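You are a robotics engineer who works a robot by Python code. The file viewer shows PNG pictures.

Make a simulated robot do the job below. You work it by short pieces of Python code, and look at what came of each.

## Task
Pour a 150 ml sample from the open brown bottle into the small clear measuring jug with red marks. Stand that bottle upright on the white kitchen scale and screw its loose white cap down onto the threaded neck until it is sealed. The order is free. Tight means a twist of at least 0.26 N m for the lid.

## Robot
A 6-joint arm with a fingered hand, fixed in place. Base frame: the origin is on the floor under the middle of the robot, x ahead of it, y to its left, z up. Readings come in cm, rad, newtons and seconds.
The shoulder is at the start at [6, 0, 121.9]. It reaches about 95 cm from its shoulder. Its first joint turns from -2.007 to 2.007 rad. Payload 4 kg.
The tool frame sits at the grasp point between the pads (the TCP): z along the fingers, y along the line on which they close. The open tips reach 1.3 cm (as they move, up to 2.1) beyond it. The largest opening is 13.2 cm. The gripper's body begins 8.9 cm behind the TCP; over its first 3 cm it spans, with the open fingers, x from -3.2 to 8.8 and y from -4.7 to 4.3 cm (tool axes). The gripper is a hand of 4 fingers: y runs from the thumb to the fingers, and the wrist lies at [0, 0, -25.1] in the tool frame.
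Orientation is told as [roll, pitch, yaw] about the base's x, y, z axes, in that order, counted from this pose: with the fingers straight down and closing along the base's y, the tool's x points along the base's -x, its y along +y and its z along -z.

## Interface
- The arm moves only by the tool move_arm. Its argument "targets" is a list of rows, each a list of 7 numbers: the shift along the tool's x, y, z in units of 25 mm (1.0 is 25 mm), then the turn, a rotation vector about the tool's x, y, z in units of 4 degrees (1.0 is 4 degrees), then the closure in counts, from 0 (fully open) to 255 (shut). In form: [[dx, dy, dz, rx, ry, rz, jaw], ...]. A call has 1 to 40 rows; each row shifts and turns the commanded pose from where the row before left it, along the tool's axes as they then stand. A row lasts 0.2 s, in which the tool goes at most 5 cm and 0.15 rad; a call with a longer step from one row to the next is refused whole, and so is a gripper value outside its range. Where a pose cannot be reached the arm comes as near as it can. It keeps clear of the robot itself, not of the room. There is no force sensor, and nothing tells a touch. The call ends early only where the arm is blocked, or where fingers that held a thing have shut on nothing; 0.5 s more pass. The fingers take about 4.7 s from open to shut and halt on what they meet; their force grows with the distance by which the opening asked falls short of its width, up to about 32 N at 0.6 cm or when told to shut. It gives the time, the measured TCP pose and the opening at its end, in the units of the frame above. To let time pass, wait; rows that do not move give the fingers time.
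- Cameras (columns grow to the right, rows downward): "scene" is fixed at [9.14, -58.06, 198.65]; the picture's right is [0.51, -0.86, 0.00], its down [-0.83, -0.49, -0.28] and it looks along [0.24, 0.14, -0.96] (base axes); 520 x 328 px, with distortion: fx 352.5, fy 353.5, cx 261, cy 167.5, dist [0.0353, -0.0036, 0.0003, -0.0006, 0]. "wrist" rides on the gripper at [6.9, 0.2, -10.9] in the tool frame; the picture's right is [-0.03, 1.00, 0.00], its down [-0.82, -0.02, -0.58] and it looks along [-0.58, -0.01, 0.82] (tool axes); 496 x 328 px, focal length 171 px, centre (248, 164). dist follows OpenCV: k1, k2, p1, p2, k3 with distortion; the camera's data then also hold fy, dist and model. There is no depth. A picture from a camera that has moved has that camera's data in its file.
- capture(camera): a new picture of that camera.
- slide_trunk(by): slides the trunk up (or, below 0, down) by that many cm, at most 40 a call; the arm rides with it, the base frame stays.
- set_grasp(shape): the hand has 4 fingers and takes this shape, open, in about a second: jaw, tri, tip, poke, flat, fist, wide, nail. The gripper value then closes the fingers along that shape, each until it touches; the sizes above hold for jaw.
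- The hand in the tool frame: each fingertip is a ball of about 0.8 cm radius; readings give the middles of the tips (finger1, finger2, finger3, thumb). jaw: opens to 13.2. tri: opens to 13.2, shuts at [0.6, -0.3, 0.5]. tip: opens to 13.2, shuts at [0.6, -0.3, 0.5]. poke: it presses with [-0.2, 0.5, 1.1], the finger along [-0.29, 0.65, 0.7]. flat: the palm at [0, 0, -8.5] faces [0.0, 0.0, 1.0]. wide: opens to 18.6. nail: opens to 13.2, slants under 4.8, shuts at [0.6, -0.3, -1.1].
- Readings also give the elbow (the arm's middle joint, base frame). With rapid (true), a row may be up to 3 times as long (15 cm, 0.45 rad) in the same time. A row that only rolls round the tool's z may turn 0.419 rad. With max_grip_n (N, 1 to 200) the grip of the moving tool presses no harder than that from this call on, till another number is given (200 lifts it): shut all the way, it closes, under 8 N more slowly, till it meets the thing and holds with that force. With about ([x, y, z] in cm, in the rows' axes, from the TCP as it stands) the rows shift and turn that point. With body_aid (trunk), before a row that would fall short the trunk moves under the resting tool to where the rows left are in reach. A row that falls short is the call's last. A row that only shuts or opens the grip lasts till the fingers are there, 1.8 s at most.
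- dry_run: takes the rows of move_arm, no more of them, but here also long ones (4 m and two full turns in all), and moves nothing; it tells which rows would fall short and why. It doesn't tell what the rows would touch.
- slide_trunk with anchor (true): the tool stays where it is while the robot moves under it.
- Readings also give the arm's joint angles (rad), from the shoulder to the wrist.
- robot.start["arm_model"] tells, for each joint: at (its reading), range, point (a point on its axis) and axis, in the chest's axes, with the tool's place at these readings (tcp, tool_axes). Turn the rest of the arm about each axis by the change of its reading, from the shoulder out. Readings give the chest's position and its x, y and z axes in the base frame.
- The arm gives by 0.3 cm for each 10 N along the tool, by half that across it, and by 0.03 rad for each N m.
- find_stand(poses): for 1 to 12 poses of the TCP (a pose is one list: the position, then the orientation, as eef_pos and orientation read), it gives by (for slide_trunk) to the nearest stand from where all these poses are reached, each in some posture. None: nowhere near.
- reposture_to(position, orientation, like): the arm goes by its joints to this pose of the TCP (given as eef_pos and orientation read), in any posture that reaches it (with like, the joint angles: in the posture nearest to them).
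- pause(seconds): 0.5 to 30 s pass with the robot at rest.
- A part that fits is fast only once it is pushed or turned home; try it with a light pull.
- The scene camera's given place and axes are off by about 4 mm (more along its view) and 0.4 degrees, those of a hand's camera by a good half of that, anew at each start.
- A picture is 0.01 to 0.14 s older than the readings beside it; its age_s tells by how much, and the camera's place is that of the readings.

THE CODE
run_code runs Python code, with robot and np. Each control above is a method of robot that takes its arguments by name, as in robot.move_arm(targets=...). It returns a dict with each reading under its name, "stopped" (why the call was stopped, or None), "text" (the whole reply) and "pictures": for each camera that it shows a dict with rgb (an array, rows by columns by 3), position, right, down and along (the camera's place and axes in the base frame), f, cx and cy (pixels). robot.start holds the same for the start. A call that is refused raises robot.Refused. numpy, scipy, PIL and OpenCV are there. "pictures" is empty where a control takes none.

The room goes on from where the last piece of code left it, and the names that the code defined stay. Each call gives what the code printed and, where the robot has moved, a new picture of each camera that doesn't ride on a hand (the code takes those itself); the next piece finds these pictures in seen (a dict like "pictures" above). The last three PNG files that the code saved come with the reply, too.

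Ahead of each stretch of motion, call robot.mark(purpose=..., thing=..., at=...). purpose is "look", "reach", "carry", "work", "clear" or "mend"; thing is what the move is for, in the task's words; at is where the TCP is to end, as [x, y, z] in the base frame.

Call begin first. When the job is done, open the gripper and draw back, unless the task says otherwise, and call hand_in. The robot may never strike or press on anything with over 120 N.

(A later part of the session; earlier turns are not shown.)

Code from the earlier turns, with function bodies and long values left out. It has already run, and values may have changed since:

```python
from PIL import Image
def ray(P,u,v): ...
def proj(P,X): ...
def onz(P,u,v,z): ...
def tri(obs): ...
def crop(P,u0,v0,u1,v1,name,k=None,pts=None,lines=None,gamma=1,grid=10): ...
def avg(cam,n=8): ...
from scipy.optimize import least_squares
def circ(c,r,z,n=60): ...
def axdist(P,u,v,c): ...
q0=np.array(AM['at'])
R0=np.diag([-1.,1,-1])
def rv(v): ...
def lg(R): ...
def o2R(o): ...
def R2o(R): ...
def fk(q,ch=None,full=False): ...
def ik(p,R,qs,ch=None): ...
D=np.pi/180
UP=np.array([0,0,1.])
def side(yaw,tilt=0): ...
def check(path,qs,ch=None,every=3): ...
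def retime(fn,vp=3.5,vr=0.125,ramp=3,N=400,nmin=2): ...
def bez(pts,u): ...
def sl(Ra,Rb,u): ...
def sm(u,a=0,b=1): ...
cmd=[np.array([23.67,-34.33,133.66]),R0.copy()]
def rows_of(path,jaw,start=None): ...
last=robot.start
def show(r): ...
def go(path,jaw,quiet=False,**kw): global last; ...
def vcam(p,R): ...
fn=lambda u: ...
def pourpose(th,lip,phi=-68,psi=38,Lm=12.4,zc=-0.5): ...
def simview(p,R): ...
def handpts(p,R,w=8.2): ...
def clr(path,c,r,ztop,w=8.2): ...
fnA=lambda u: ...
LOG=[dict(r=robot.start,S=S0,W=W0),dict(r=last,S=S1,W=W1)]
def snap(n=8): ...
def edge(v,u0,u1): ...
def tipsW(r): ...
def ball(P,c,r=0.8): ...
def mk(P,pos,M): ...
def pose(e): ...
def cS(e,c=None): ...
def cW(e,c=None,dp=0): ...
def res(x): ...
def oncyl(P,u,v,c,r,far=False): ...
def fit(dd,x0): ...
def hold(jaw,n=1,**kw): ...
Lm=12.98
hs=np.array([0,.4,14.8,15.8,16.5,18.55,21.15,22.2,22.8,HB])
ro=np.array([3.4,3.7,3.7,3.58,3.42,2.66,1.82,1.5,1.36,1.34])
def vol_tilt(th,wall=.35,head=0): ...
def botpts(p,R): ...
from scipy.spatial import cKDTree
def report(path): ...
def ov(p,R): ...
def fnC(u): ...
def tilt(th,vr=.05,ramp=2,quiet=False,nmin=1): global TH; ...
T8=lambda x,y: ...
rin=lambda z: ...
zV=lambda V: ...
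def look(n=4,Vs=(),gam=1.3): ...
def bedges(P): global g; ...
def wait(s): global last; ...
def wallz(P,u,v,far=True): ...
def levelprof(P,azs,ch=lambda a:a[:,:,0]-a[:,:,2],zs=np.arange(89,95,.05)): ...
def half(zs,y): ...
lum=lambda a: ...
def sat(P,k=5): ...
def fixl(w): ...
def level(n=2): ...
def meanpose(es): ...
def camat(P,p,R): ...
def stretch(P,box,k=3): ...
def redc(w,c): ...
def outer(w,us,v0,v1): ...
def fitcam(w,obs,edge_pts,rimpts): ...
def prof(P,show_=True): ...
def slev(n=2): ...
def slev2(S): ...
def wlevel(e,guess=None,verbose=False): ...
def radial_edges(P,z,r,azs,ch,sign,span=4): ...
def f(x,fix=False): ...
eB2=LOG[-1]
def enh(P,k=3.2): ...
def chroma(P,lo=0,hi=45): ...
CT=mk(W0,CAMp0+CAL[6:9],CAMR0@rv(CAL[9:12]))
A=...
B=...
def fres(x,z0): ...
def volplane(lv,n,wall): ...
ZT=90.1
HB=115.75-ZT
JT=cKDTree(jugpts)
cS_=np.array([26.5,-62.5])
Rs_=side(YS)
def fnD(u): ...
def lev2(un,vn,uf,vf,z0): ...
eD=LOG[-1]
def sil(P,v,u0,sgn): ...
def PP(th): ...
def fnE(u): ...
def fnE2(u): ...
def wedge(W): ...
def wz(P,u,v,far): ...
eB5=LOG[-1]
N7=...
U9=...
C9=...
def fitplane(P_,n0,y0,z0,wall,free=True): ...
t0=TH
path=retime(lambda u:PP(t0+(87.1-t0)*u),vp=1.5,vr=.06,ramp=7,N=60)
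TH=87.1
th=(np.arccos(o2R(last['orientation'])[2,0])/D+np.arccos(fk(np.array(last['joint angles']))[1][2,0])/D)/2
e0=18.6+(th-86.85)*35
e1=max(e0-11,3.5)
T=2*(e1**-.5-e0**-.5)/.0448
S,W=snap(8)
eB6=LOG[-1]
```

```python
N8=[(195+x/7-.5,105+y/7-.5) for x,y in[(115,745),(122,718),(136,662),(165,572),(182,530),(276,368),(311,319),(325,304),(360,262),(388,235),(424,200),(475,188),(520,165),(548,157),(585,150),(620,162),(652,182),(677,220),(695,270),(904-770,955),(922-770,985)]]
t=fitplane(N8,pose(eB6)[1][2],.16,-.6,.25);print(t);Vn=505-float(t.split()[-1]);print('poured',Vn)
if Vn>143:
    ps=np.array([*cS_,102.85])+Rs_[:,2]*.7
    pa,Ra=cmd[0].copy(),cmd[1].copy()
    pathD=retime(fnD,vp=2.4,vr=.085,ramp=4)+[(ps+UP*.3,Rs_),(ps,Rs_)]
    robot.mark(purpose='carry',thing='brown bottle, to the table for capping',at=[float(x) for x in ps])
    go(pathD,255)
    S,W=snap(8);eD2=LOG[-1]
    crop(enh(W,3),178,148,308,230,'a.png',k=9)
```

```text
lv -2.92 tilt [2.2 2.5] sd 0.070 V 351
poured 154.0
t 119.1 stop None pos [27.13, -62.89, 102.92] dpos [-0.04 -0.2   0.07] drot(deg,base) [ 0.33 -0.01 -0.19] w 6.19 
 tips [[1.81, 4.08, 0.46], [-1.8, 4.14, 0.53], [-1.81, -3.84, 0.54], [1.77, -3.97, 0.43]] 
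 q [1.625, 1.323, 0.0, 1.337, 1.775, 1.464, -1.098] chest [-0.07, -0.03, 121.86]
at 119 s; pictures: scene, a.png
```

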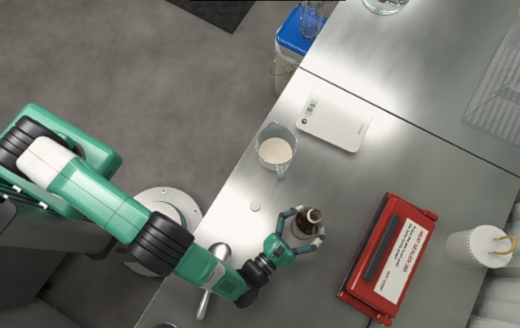

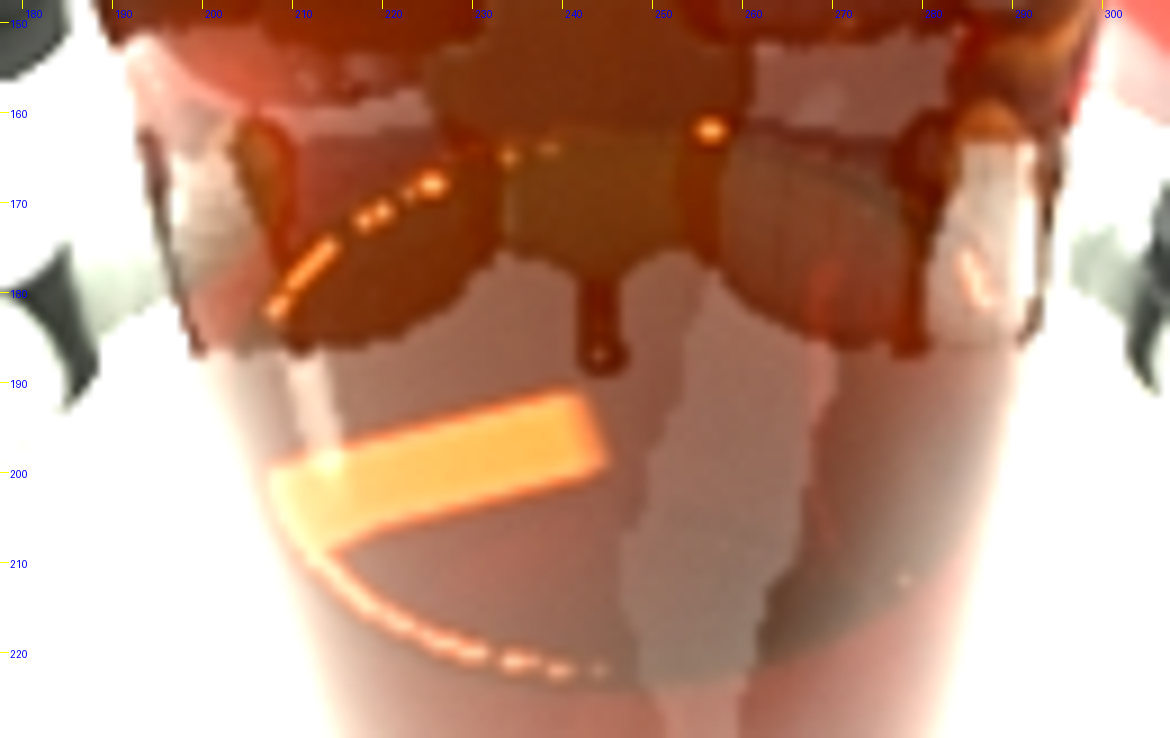

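```python
U2=[(178+x/9-.5,148+y/9-.5) for x,y in[(275,310),(300,277),(330,247),(382,211),(432,184),(509,157),(711,130),(320,562),(365,600),(402,624),(440,642),(472,653),(516,661),(558,670),(905,580),(985,298)]]
print(fitplane(U2,pose(eD2)[1][2],.16,-.6,.28))
p,R=pose(eD2);cB2=(p+R@[0,.16,-.6])[:2];print(cB2)
cC=np.array([24.8,-46.98])
def down(yaw): return rv([0,0,yaw*D])@R0
def bottlecloud(c,zt=ZT): return np.vstack([circ(c,np.interp(h,hs,ro),zt+h,40) for h in np.linspace(0,HB,52)])
BT=cKDTree(bottlecloud(cB2))
def handcloud(p,R,w):
    t=w/2+.8;kn=np.interp(w,[0,6,13.2],[5.2,6.3,6.8]);L=[]
    for sx in(-1.8,1.8):
        for sy in(-1,1):
            for a,b in(((3,-8.5),(kn,-4.6)),((kn,-4.6),(t,.5))):
                L+=[[sx,sy*(a[0]+(b[0]-a[0])*k),a[1]+(b[1]-a[1])*k,1.0] for k in np.linspace(0,1,5)]
    L+=[[sx*2.5,sy*3.7,z,1] for sx in(-1,0,1) for sy in(-1,0,1) for z in(-9.5,-13)]+[[6.9,0,-11,2.3],[5,0,-13,1.5]]+[[0,0,z,r] for z,r in((-16,3.5),(-20,4),(-25.1,6))]
    L=np.array(L);return p+L[:,:3]@R.T,L[:,3]
def rep2(path,J):
    J=np.broadcast_to(J,(len(path),));o=[]
    for x,j in zip(path,J):
        X,r=handcloud(*x,13.2*(1-j/255));o.append([(BT.query(X)[0]-r).min(),(JT.query(X)[0]-r).min(),(X[:,2]-r).min()-ZT])
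    for nm,c in zip(('bottle','jug','table'),np.array(o).T): print(nm,c.round(1).tolist())
pa,Ra=cmd[0].copy(),cmd[1].copy();qa,_=ik(pa,Ra,last['joint angles'])
Rc=down(-15);pc=np.array([*cC,97.5]);qc,e=ik(pc,Rc,q0);print(qc.round(2))
hb=Ra[:,2]
def fnF(u): return bez([pa,pa-hb*12+UP*2,[15,-55,107],[19,-45,106],[24.5,-46.5,104],pc],u),fk(qa+(qc-qa)*sm(u,.1,.95))[1]
pathF=retime(fnF,vp=2.8,vr=.14);n=len(pathF);JF=np.interp(np.arange(n),[0,5,n-4,n],[45,45,186,186]).round()
print(n);rep2(pathF,JF);check(pathF,qa);print(robot.dry_run(targets=rows_of(pathF,JF))['text'])
```

```text
lv 313.07 tilt [ 88.7 -10.8] sd 0.268 V 704
[ 26.49474499 -62.81872071]
[ 1.19  0.82  0.    1.74 -0.    0.58 -2.5 ]
30
bottle [1.2, 1.3, 1.9, 3.0, 3.6, 3.6, 3.5, 3.4, 3.3, 3.2, 3.3, 3.5, 3.9, 4.5, 5.1, 5.8, 6.5, 7.3, 8.2, 8.9, 9.3, 9.0, 8.2, 7.4, 6.7, 6.1, 5.7, 5.4, 5.2, 5.1]
jug [5.6, 6.1, 7.4, 8.8, 10.1, 10.9, 11.7, 12.3, 12.9, 13.4, 12.3, 11.2, 10.3, 9.5, 8.8, 8.4, 7.7, 7.1, 6.5, 6.2, 5.9, 5.8, 5.7, 5.8, 5.9, 6.0, 5.8, 4.9, 4.6, 4.5]
table [6.9, 7.1, 7.6, 8.7, 11.0, 11.2, 11.0, 10.8, 10.6, 10.5, 10.5, 10.5, 10.5, 10.6, 10.7, 10.8, 10.9, 11.0, 11.1, 11.2, 11.3, 11.3, 11.2, 11.1, 10.8, 10.4, 9.6, 8.0, 6.5, 5.9]
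0 [ 26.6 -62.5 103. ] [ 1.64  1.32  1.35  1.76  1.47 -1.11] err0.00 marg0.32 dq0.01 wr [  2. -56. 103.] el [  4. -39. 128.]
3 [ 20.7 -59.8 104.3] [ 1.75  1.26  1.45  1.64  1.52 -1.16] err0.00 marg0.21 dq0.07 wr [ -4. -53. 105.] el [ -1. -38. 130.]
6 [ 18.  -56.1 105.3] [ 1.79  1.15  1.43  1.3   1.46 -1.26] err0.00 marg0.16 dq0.10 wr [ -6. -55. 111.] el [ -2. -36. 135.]
9 [ 17.9 -53.7 105.6] [ 1.75  1.07  1.37  1.03  1.42 -1.38] err0.00 marg0.20 dq0.08 wr [ -4. -57. 117.] el [ -0. -35. 137.]
12 [ 18.3 -51.8 105.5] [ 1.68  1.01  1.35  0.81  1.37 -1.55] err0.00 marg0.27 dq0.07 wr [ -0. -58. 121.] el [  2. -35. 140.]
15 [ 19.  -50.2 105.3] [ 1.59  0.94  1.38  0.62  1.29 -1.74] err0.00 marg0.36 dq0.07 wr [  5. -58. 124.] el [  5. -34. 142.]
18 [ 20.  -48.9 104.8] [ 1.49  0.87  1.44  0.45  1.18 -1.95] err0.00 marg0.46 dq0.07 wr [ 10. -57. 127.] el [  9. -32. 144.]
21 [ 21.2 -47.8 104.1] [ 1.39  0.81  1.54  0.3   1.03 -2.16] err0.00 marg0.56 dq0.07 wr [ 16. -54. 128.] el [ 12. -30. 146.]
24 [ 22.6 -47.  102.9] [ 1.29  0.76  1.65  0.16  0.84 -2.35] err0.00 marg0.65 dq0.07 wr [ 20. -50. 128.] el [ 14. -28. 148.]
27 [ 24.4 -46.8  99.6] [ 1.2   0.78  1.75  0.    0.62 -2.5 ] err0.00 marg0.50 dq0.08 wr [ 24. -47. 125.] el [ 17. -28. 147.]
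29 [ 24.8 -47.   97.5] [ 1.19  0.82  1.74 -0.    0.58 -2.5 ] err0.00 marg0.50 dq0.01 wr [ 25. -47. 123.] el [ 18. -29. 146.]
every row is in reach
fingertips at the last pose, as now bent (base frame): [[24.1, -42.6, 97.0], [27.6, -43.5, 97.0], [25.5, -51.1, 97.0], [22.0, -50.3, 97.1]]
at 119 s; pictures: scene
```

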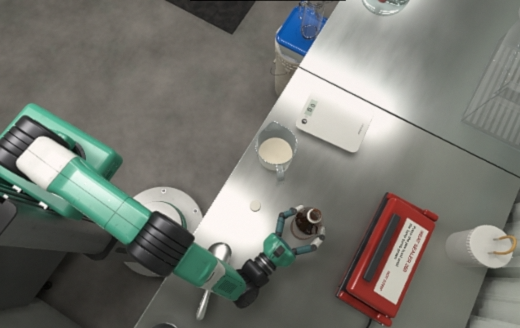

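```python
U9=U2;print(fitplane(U9,pose(eD2)[1][2],.16,-.6,.28))
def fnF(u): return bez([pa,pa-hb*9.5+UP*6,[17.5,-55,111],[22,-45,108],[24.8,-46.5,104],pc],u),fk(qa+(qc-qa)*sm(u,.12,.95))[1]
pathF=retime(fnF,vp=2.8,vr=.14);n=len(pathF);JF=np.interp(np.arange(n),[0,6,n-5,n],[45,45,186,186]).round()
rep2(pathF,JF);check(pathF,qa)
t=robot.dry_run(targets=rows_of(pathF,JF))['text'];print(t)
ok='every row' in t and min((BT.query(handcloud(*x,13.2*(1-j/255))[0])[0]-1).min() for x,j in zip(pathF,JF))>1.0
if ok:
    robot.mark(purpose='clear',thing='brown bottle',at=[float(x) for x in pathF[4][0]])
    hold(45)
    S,W=snap(8);eRel=LOG[-1]
    robot.mark(purpose='reach',thing='loose white cap',at=[*map(float,cC),91.9])
    go(pathF,JF)
    S,W=snap(8);eC1=LOG[-1];w=cW(eC1)
    crop(w,0,0,496,328,'a.png',k=3,grid=50,lines=[proj(w,circ(cC,1.68,z)) for z in(90.1,92)])
```

```text
lv -2.84 tilt [-1. -2.] sd 0.060 V 354
bottle [1.3, 1.2, 1.5, 2.0, 2.3, 2.3, 2.2, 2.0, 2.0, 2.1, 2.4, 2.9, 3.6, 4.3, 5.1, 5.9, 6.8, 7.5, 7.9, 8.5, 8.6, 8.1, 7.5, 6.8, 6.3, 5.8, 5.5, 5.3, 5.2, 5.1]
jug [5.5, 6.1, 6.8, 7.8, 8.9, 9.7, 10.5, 11.0, 11.5, 11.9, 12.1, 11.1, 10.1, 9.2, 8.5, 7.7, 6.9, 6.2, 5.6, 5.2, 4.9, 4.8, 4.7, 4.8, 5.0, 5.3, 5.4, 4.7, 4.6, 4.5]
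table [7.1, 7.9, 9.2, 11.0, 13.8, 14.2, 13.9, 13.7, 13.5, 13.4, 13.2, 13.1, 13.0, 13.0, 12.9, 12.9, 12.9, 12.9, 12.9, 12.8, 12.7, 12.5, 12.3, 12.0, 11.5, 10.9, 9.9, 8.1, 6.5, 5.9]
0 [ 26.7 -62.5 103.2] [ 1.63  1.32  1.35  1.76  1.47 -1.1 ] err0.00 marg0.32 dq0.01 wr [  3. -56. 103.] el [  4. -39. 128.]
3 [ 21.8 -59.8 106.7] [ 1.73  1.2   1.5   1.66  1.51 -1.15] err0.00 marg0.23 dq0.06 wr [ -2. -53. 107.] el [  0. -37. 133.]
6 [ 20.1 -56.  108.3] [ 1.76  1.08  1.48  1.33  1.45 -1.23] err0.00 marg0.20 dq0.10 wr [ -4. -55. 114.] el [ -1. -35. 137.]
9 [ 20.1 -53.6 108.4] [ 1.71  1.01  1.41  1.06  1.41 -1.35] err0.00 marg0.24 dq0.08 wr [ -2. -57. 119.] el [  1. -35. 140.]
12 [ 20.5 -51.7 108.1] [ 1.64  0.95  1.37  0.83  1.38 -1.5 ] err0.00 marg0.31 dq0.07 wr [  2. -58. 124.] el [  4. -34. 141.]
15 [ 21.2 -50.1 107.4] [ 1.55  0.9   1.38  0.63  1.31 -1.7 ] err0.00 marg0.40 dq0.07 wr [  7. -58. 127.] el [  7. -33. 143.]
18 [ 21.9 -48.8 106.5] [ 1.46  0.84  1.43  0.46  1.2  -1.91] err0.00 marg0.50 dq0.07 wr [ 12. -57. 128.] el [ 10. -31. 145.]
21 [ 22.7 -47.7 105.3] [ 1.36  0.79  1.52  0.3   1.05 -2.12] err0.00 marg0.59 dq0.07 wr [ 17. -54. 129.] el [ 12. -30. 147.]
24 [ 23.6 -47.  103.5] [ 1.27  0.75  1.63  0.15  0.86 -2.33] err0.00 marg0.67 dq0.07 wr [ 22. -50. 128.] el [ 15. -28. 148.]
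27 [ 24.7 -46.8  99.7] [ 1.19  0.78  1.75  0.    0.62 -2.5 ] err0.00 marg0.50 dq0.09 wr [ 25. -47. 125.] el [ 17. -28. 147.]
29 [ 24.8 -47.   97.5] [ 1.19  0.82  1.74 -0.    0.58 -2.5 ] err0.00 marg0.50 dq0.01 wr [ 25. -47. 123.] el [ 18. -29. 146.]
every row is in reach
fingertips at the last pose, as now bent (base frame): [[24.1, -42.6, 97.0], [27.6, -43.5, 97.0], [25.5, -51.2, 97.0], [22.0, -50.3, 97.1]]
t 120.5 stop None pos [27.13, -62.85, 102.94] dpos [-0.04 -0.16  0.09] drot(deg,base) [ 0.27  0.03 -0.36] w 10.96 
 tips [[1.77, 6.3, 0.5], [-1.77, 6.32, 0.58], [-1.72, -6.29, 0.56], [1.8, -6.16, 0.48]] 
 q [1.625, 1.323, 0.0, 1.339, 1.775, 1.464, -1.098] chest [-0.09, 0.01, 121.86]
t 126.9 stop None pos [24.78, -47.02, 97.48] dpos [-0.02 -0.04 -0.02] drot(deg,base) [0.   0.24 0.05] w 3.45 
 tips [[1.8, 2.56, 0.46], [-1.8, 2.63, 0.43], [-1.76, -2.55, 0.51], [1.77, -2.56, 0.55]] 
 q [1.189, 0.822, 0.0, 1.742, -0.007, 0.578, -2.492] chest [-0.09, 0.01, 121.86]
at 127 s; pictures: scene, a.png
```

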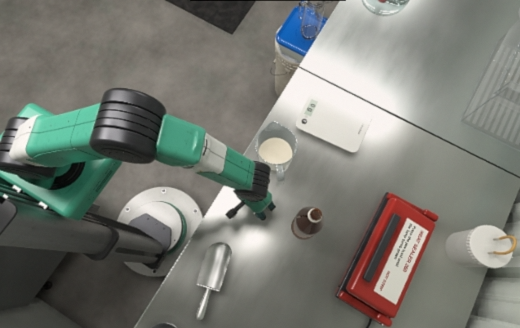

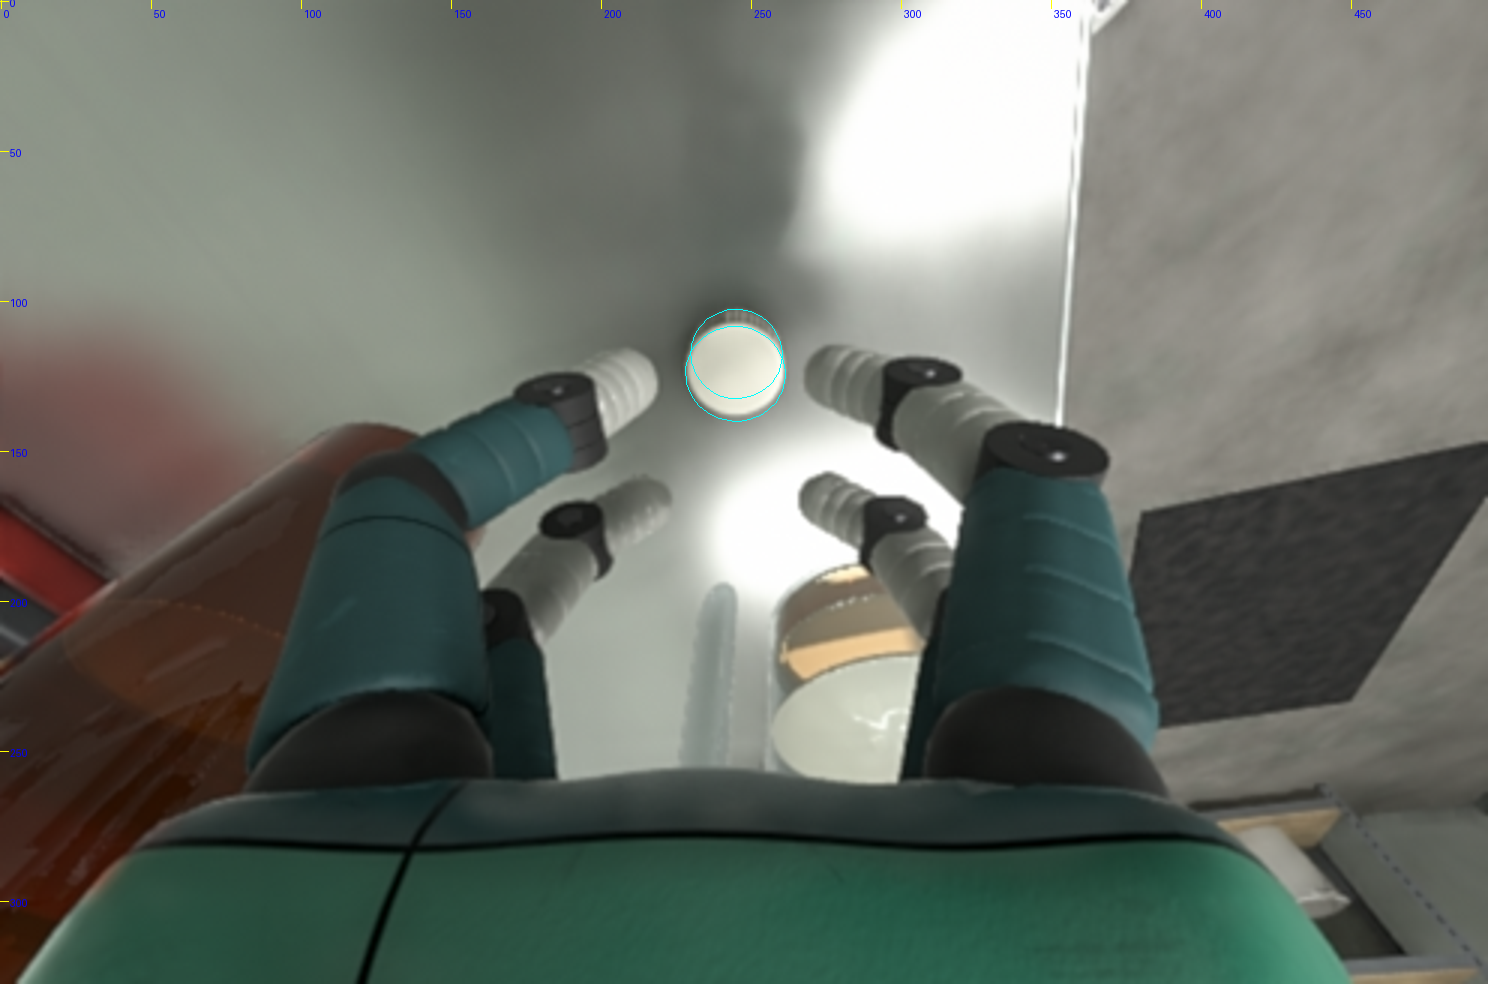

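```python
Image.fromarray(np.hstack([np.array(crop(w,220,95,270,147,'t.jpg',k=14,lines=L)) for L in (None,[proj(w,circ(cC,1.68,z)) for z in(90.1,91.7)])])).save('a.png')
s=cS(eC1);crop(s,285,195,335,245,'b.png',k=16,lines=[proj(s,circ(cB2,1.7,114.1)),proj(s,circ(cB2,1.34,115.75))])
```

```text
at 127 s; pictures: a.png, b.png
```

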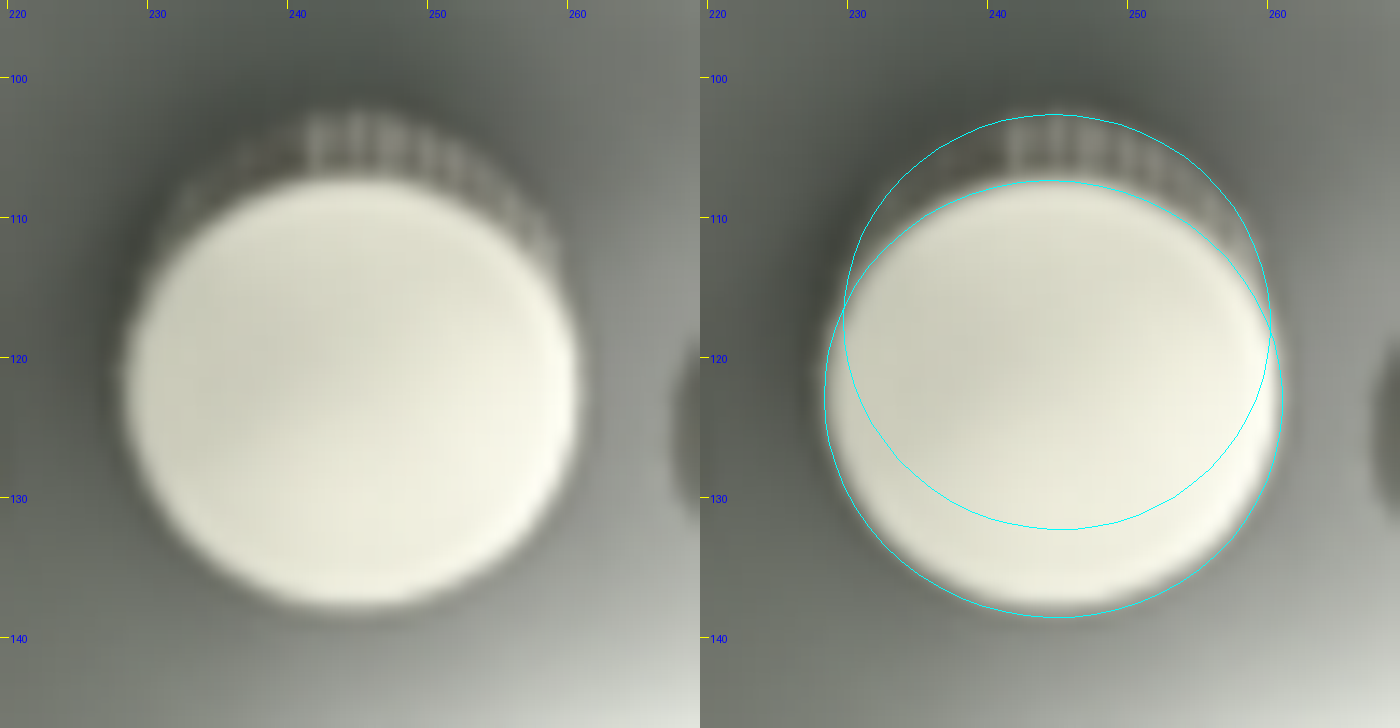

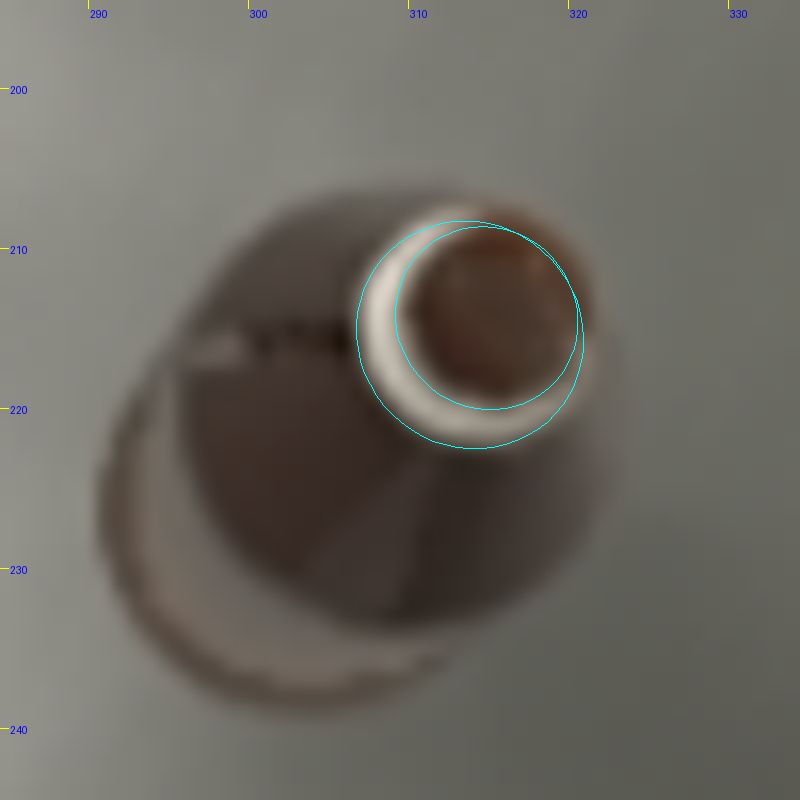

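```python
pa=cmd[0].copy();pk=np.array([24.8,-46.99,91.6])
go(retime(lambda u:(pa+(pk-pa)*u,Rc),vp=1.5),186)
S,W=snap(4);w=cW(LOG[-1]);eC2=LOG[-1]
crop(w,185,95,305,190,'a.png',k=9,lines=[proj(w,circ(cC,1.66,z)) for z in(90.1,91.6)]+[ball(CT,np.array(t)) for t in last['fingertips']])
```

```text
t 128.8 stop None pos [24.75, -47.06, 91.59] dpos [-0.05 -0.07 -0.01] drot(deg,base) [ 0.    0.24 -0.07] w 3.45 
 tips [[1.8, 2.56, 0.46], [-1.8, 2.63, 0.43], [-1.76, -2.55, 0.51], [1.77, -2.56, 0.55]] 
 q [1.189, 0.942, 0.0, 1.73, -0.007, 0.471, -2.489] chest [-0.09, 0.01, 121.86]
at 129 s; pictures: scene, a.png
```

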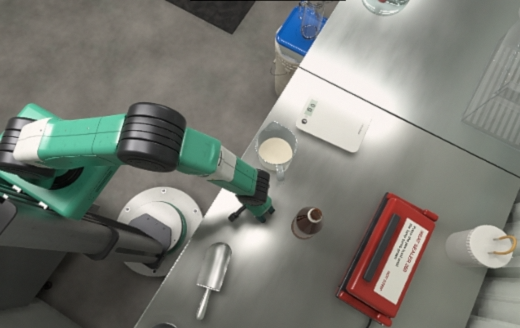

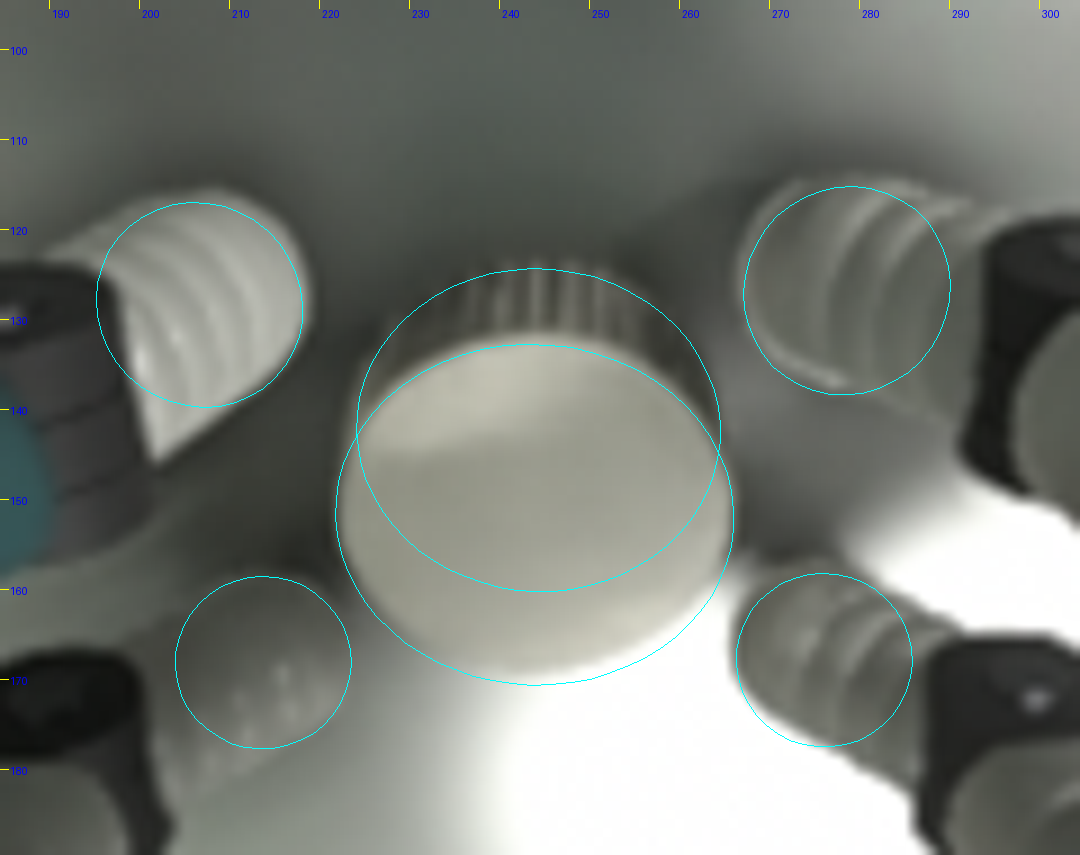

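```python
pk=np.array([24.8,-46.97,91.42])
go([(pk,Rc),(pk,Rc),(pk,Rc)],[186,255,255])
S,W=snap(4);w=cW(LOG[-1]);eC3=LOG[-1]
def tcirc(x,y,z,r):
    t=np.linspace(0,2*np.pi,60);return proj(CT,np.stack([x+r*np.cos(t),y+r*np.sin(t),t*0+z],1))
crop(w,185,95,305,190,'a.png',k=9,lines=[tcirc(0,0,z,1.65) for z in(-.05,1.45)]+[ball(CT,np.array(t)) for t in last['fingertips']])
```

```text
t 130.9 stop None pos [24.73, -46.85, 91.37] dpos [-0.07  0.12 -0.05] drot(deg,base) [ 0.    0.24 -0.07] w 0.92 
 tips [[1.78, 0.88, 0.41], [-1.83, 0.81, 0.29], [-1.82, -1.23, 0.41], [2.09, -0.41, 0.06]] 
 q [1.189, 0.944, 0.0, 1.733, -0.007, 0.464, -2.491] chest [-0.09, 0.01, 121.86]
at 131 s; pictures: scene, a.png
```

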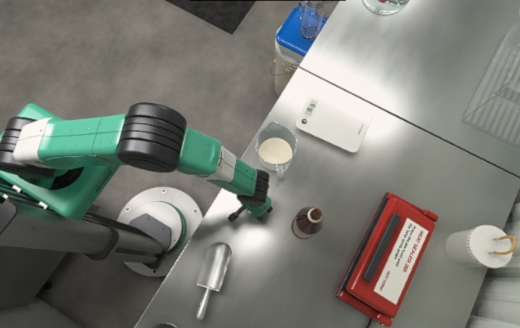

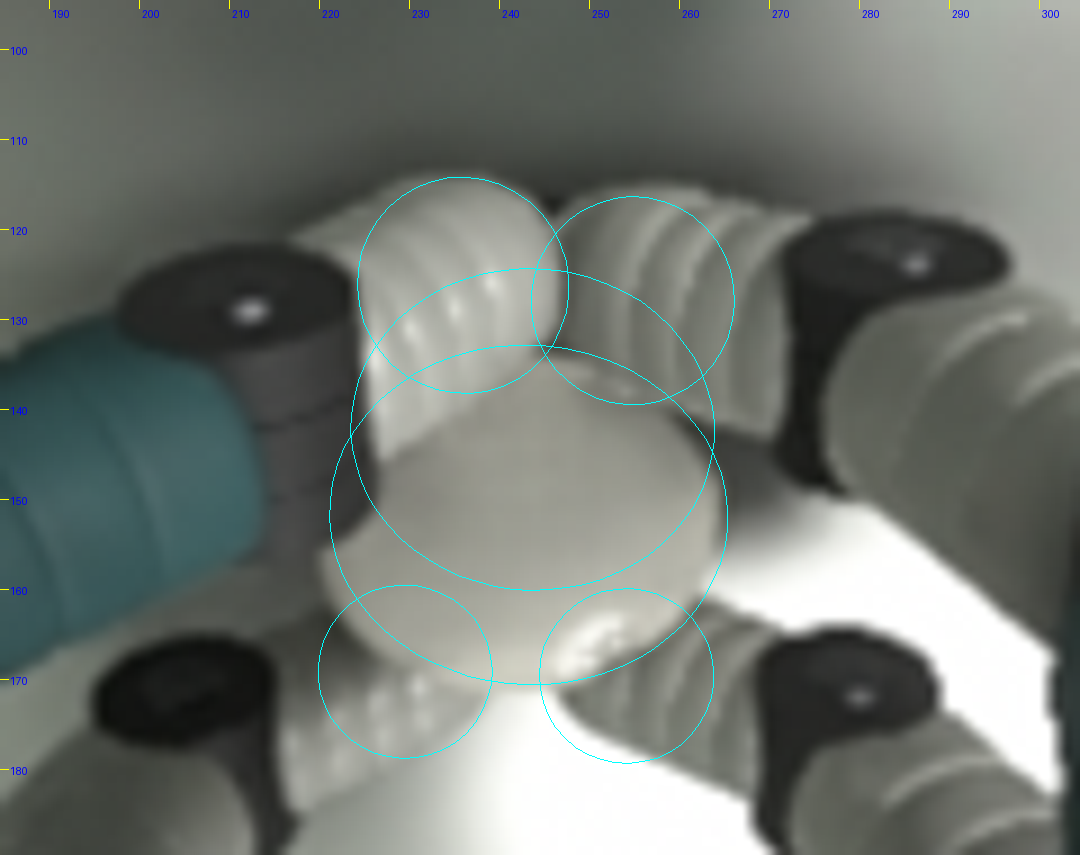

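```python
S,W=snap(12);w=cW(LOG[-1])
def con(P,lo,hi): return dict(P,rgb=np.clip((P['rgb']-lo)/(hi-lo)*255,0,255))
crop(con(w,70,220),208,118,280,184,'a.png',k=15)
```

```text
at 131 s; pictures: a.png
```

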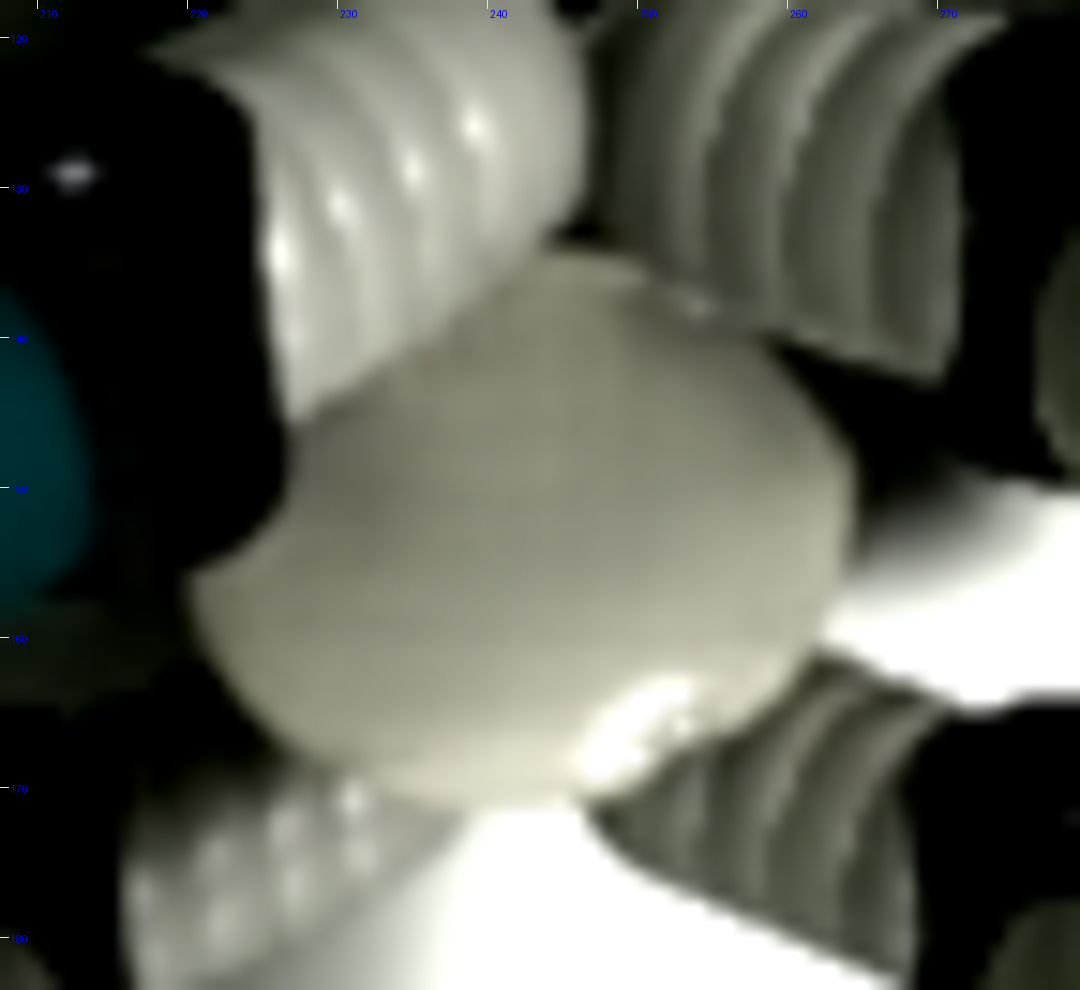

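```python
def fitcap(pts,r=None,x0=(0,0,0,0,0)):
    def f(x):
        n=rv([x[3],x[4],0])@UP;c=x[:3];o=[]
        for u,v in pts:
            oo,d=ray(CT,u,v);X=oo+d*((c-oo)@n)/(d@n);o.append(np.linalg.norm(X-c)-r)
        return o
    s=least_squares(f,x0);return s.x[:3].round(2),(s.x[3:]/D).round(1),np.std(s.fun).round(3)
P3=[(208+x/15-.5,118+y/15-.5) for x,y in[(570,246),(620,254),(775,348),(820,402),(852,470),(858,520),(843,590),(805,675),(755,722),(560,798),(500,806),(440,803),(320,768),(270,728),(220,665),(192,600)]]
P2=[(185+x/9-.5,95+y/9-.5) for x,y in[(530,332),(620,346),(690,397),(725,460),(733,510),(715,580),(670,632),(600,665),(530,673),(450,658),(380,610),(345,550),(339,500),(360,425),(410,370),(470,341)]]
print('before',fitcap(P2,1.64));print('gripped',fitcap(P3,1.64))
```

```text
before (array([0.08, 0.06, 0.01]), array([ 0.8, -1.1]), np.float64(0.011))
gripped (array([ 0.12, -0.07, -0.38]), array([4.1, 2.4]), np.float64(0.021))
at 131 s; pictures: none, as the robot has not moved
```

```python
robot.mark(purpose='mend',thing='white cap, tilted in the grip',at=[float(x) for x in pk])
hold(200,max_grip_n=8)
S,W=snap(4);eC4=LOG[-1]
hold(255,2,max_grip_n=8)
S,W=snap(10);w=cW(LOG[-1]);eC5=LOG[-1]
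crop(con(eC4['W'],40,220),200,108,290,184,'b.png',k=8,lines=[tcirc(0,0,z,1.65) for z in(-.15,1.35)])
crop(con(w,60,220),208,118,280,184,'a.png',k=15)
```

```text
t 132.3 stop None pos [24.74, -46.87, 91.36] dpos [-0.06  0.1  -0.06] drot(deg,base) [ 0.    0.24 -0.07] w 2.73 
 tips [[1.85, 1.44, 0.16], [-1.83, 1.43, 0.16], [-1.86, -0.97, 0.08], [1.99, -2.06, 0.37]] 
 q [1.189, 0.944, 0.0, 1.733, -0.009, 0.464, -2.489] chest [-0.08, -0.01, 121.85]
t 132.8 stop None pos [24.72, -46.85, 91.38] dpos [-0.08  0.12 -0.04] drot(deg,base) [ 0.    0.24 -0.07] w 2.73 
 tips [[1.78, 1.75, 0.39], [-1.83, 1.77, 0.38], [-1.84, -1.0, 0.15], [2.01, -2.38, 0.45]] 
 q [1.189, 0.944, 0.0, 1.733, -0.007, 0.464, -2.491] chest [-0.09, 0.01, 121.86]
at 133 s; pictures: scene, b.png, a.png
```

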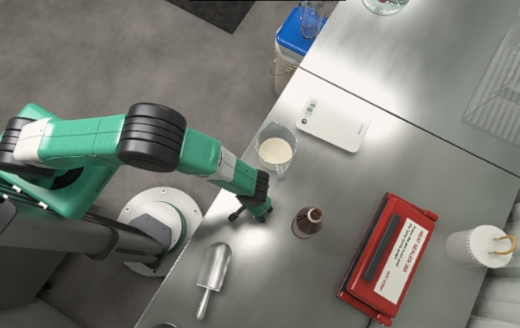

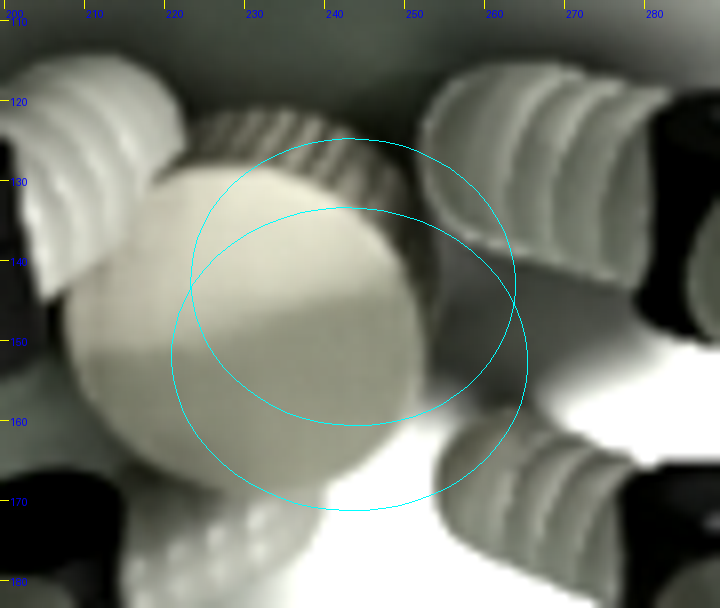

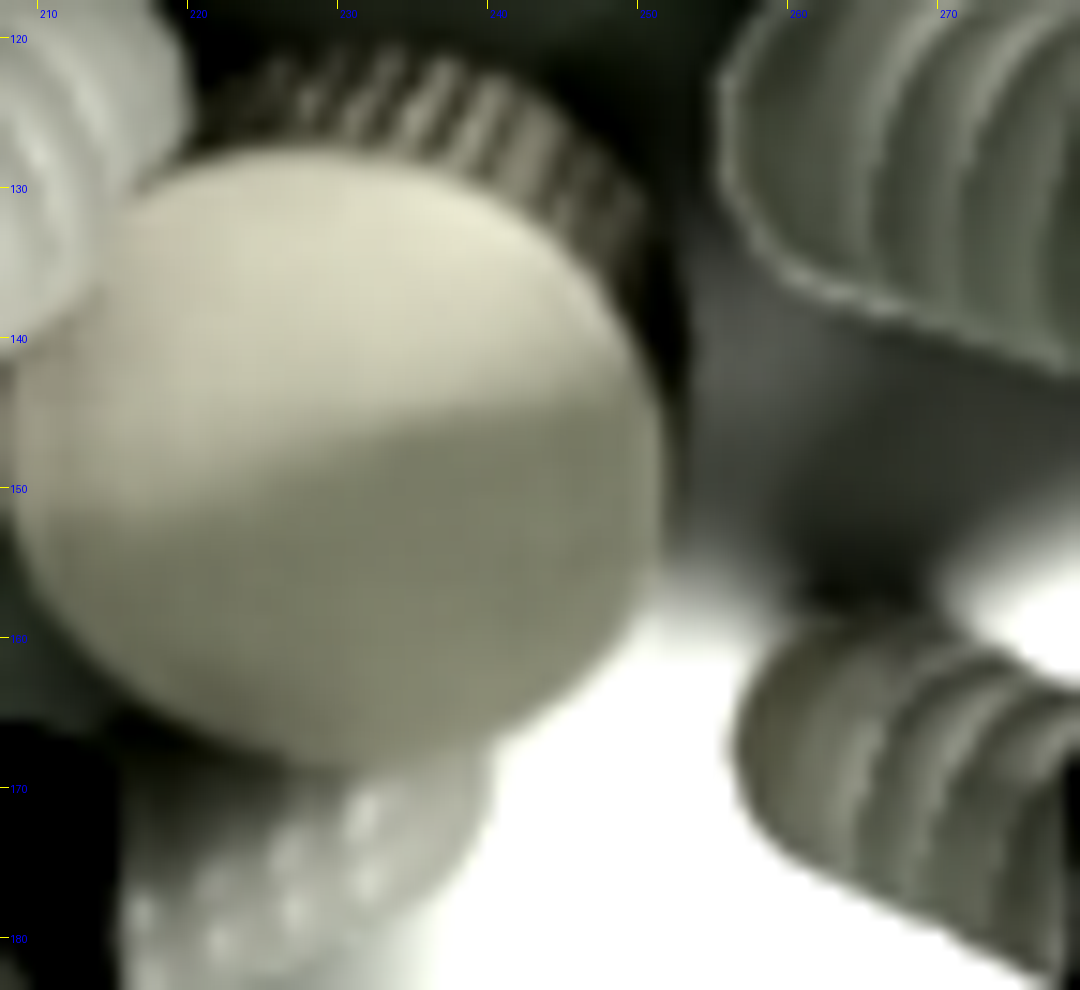

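```python
r=robot.capture(camera='wrist');print({k:v for k,v in r.items() if k!='pictures'})
S,W=snap(6)
crop(con(W,20,230),170,95,320,200,'a.png',k=8,lines=[ball(CT,np.array(t)) for t in last['fingertips']])
```

```text
{'stopped': None, 'text': 'taken', 'taken': ''}
at 133 s; pictures: a.png
```

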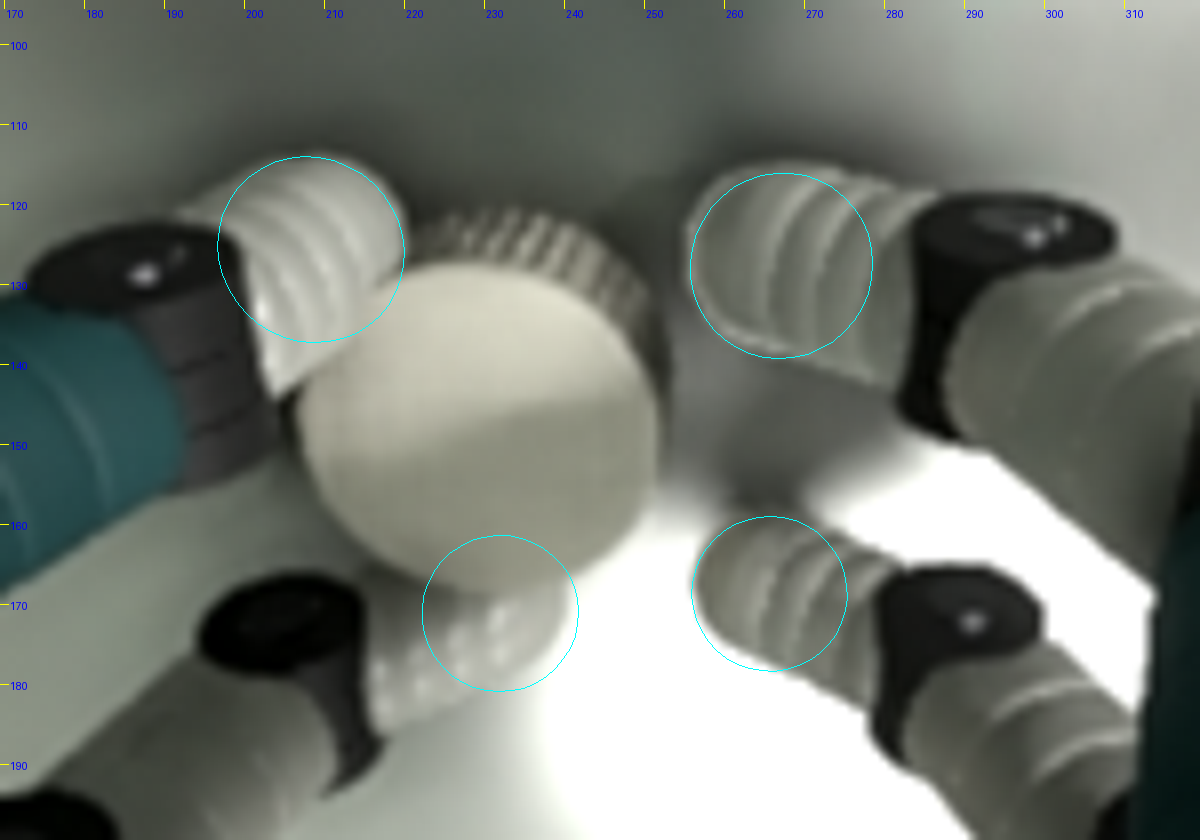

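```python
hold(165,2,max_grip_n=200)
S,W=snap(6)
crop(con(W,20,230),170,95,320,200,'a.png',k=8,lines=[ball(CT,np.array(t)) for t in last['fingertips']]+[tcirc(0,0,z,1.65) for z in(-.15,1.35)])
```

```text
t 134.4 stop None pos [24.73, -46.85, 91.37] dpos [-0.07  0.12 -0.05] drot(deg,base) [ 0.    0.24 -0.07] w 2.9 
 tips [[1.88, 1.22, 0.07], [-1.78, 0.69, -0.13], [-1.87, -0.54, -0.05], [1.9, -1.97, 0.3]] 
 q [1.189, 0.944, 0.0, 1.733, -0.007, 0.464, -2.491] chest [-0.09, 0.01, 121.86]
at 134 s; pictures: scene, a.png
```

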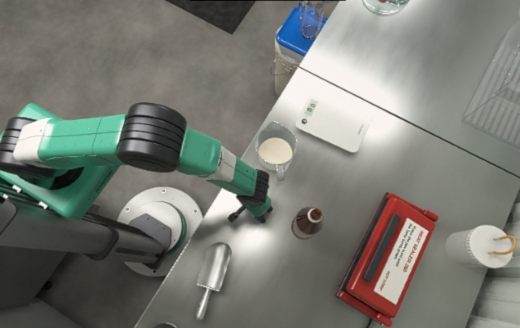

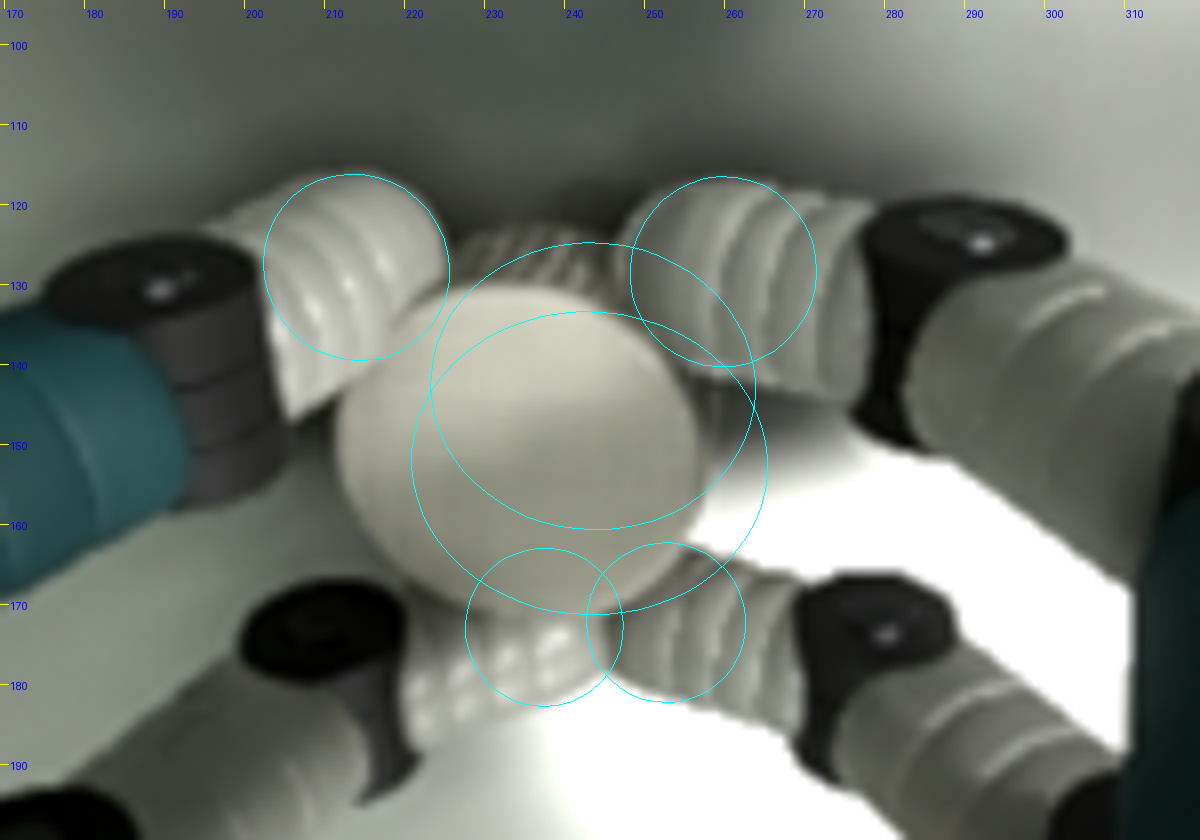

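```python
hold(140,5)
S,W=snap(6)
crop(con(W,20,230),160,95,330,200,'a.png',k=7,lines=[ball(CT,np.array(t)) for t in last['fingertips']]+[tcirc(0,0,z,1.65) for z in(-.15,1.35)])
```

```text
t 137.1 stop None pos [24.73, -46.85, 91.38] dpos [-0.07  0.12 -0.04] drot(deg,base) [ 0.    0.24 -0.07] w 3.3 
 tips [[1.91, 1.6, 0.48], [-1.79, 1.47, 0.37], [-1.77, -1.64, 0.42], [1.88, -3.03, 0.48]] 
 q [1.189, 0.944, 0.0, 1.733, -0.007, 0.464, -2.491] chest [-0.09, 0.01, 121.86]
at 137 s; pictures: scene, a.png
```

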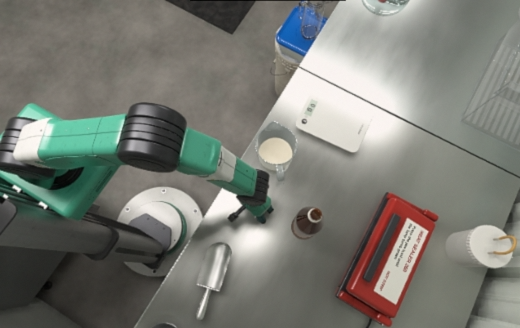

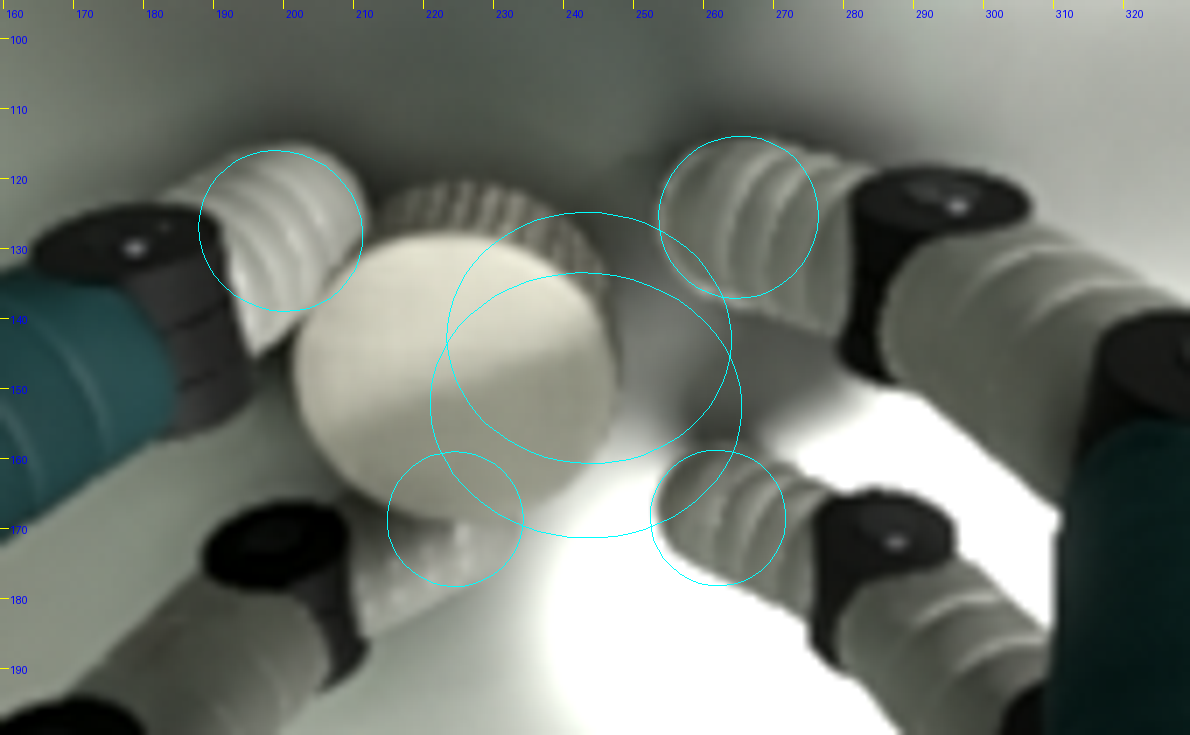

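```python
for i in range(2):
    wait(1);show(last)
S,W=snap(6)
crop(con(W,20,230),160,95,330,200,'a.png',k=7,lines=[ball(CT,np.array(t)) for t in last['fingertips']]+[tcirc(0,0,z,1.65) for z in(-.15,1.35)])
```

```text
t 138.1
t 138.1 stop None pos [24.73, -46.85, 91.38] dpos [-0.07  0.12 -0.04] drot(deg,base) [ 0.    0.24 -0.07] w 3.45 
 tips [[1.85, 1.8, 0.47], [-1.84, 1.57, 0.48], [-1.83, -1.82, 0.39], [1.84, -3.15, 0.56]] 
 q [1.189, 0.944, 0.0, 1.733, -0.007, 0.464, -2.491] chest [-0.09, 0.01, 121.86]
t 139.1
t 139.1 stop None pos [24.73, -46.85, 91.38] dpos [-0.07  0.12 -0.04] drot(deg,base) [ 0.    0.24 -0.07] w 3.46 
 tips [[1.85, 1.8, 0.47], [-1.76, 1.73, 0.5], [-1.83, -1.82, 0.39], [1.84, -3.15, 0.56]] 
 q [1.189, 0.944, 0.0, 1.733, -0.007, 0.464, -2.491] chest [-0.09, 0.01, 121.86]
at 139 s; pictures: scene, a.png
```

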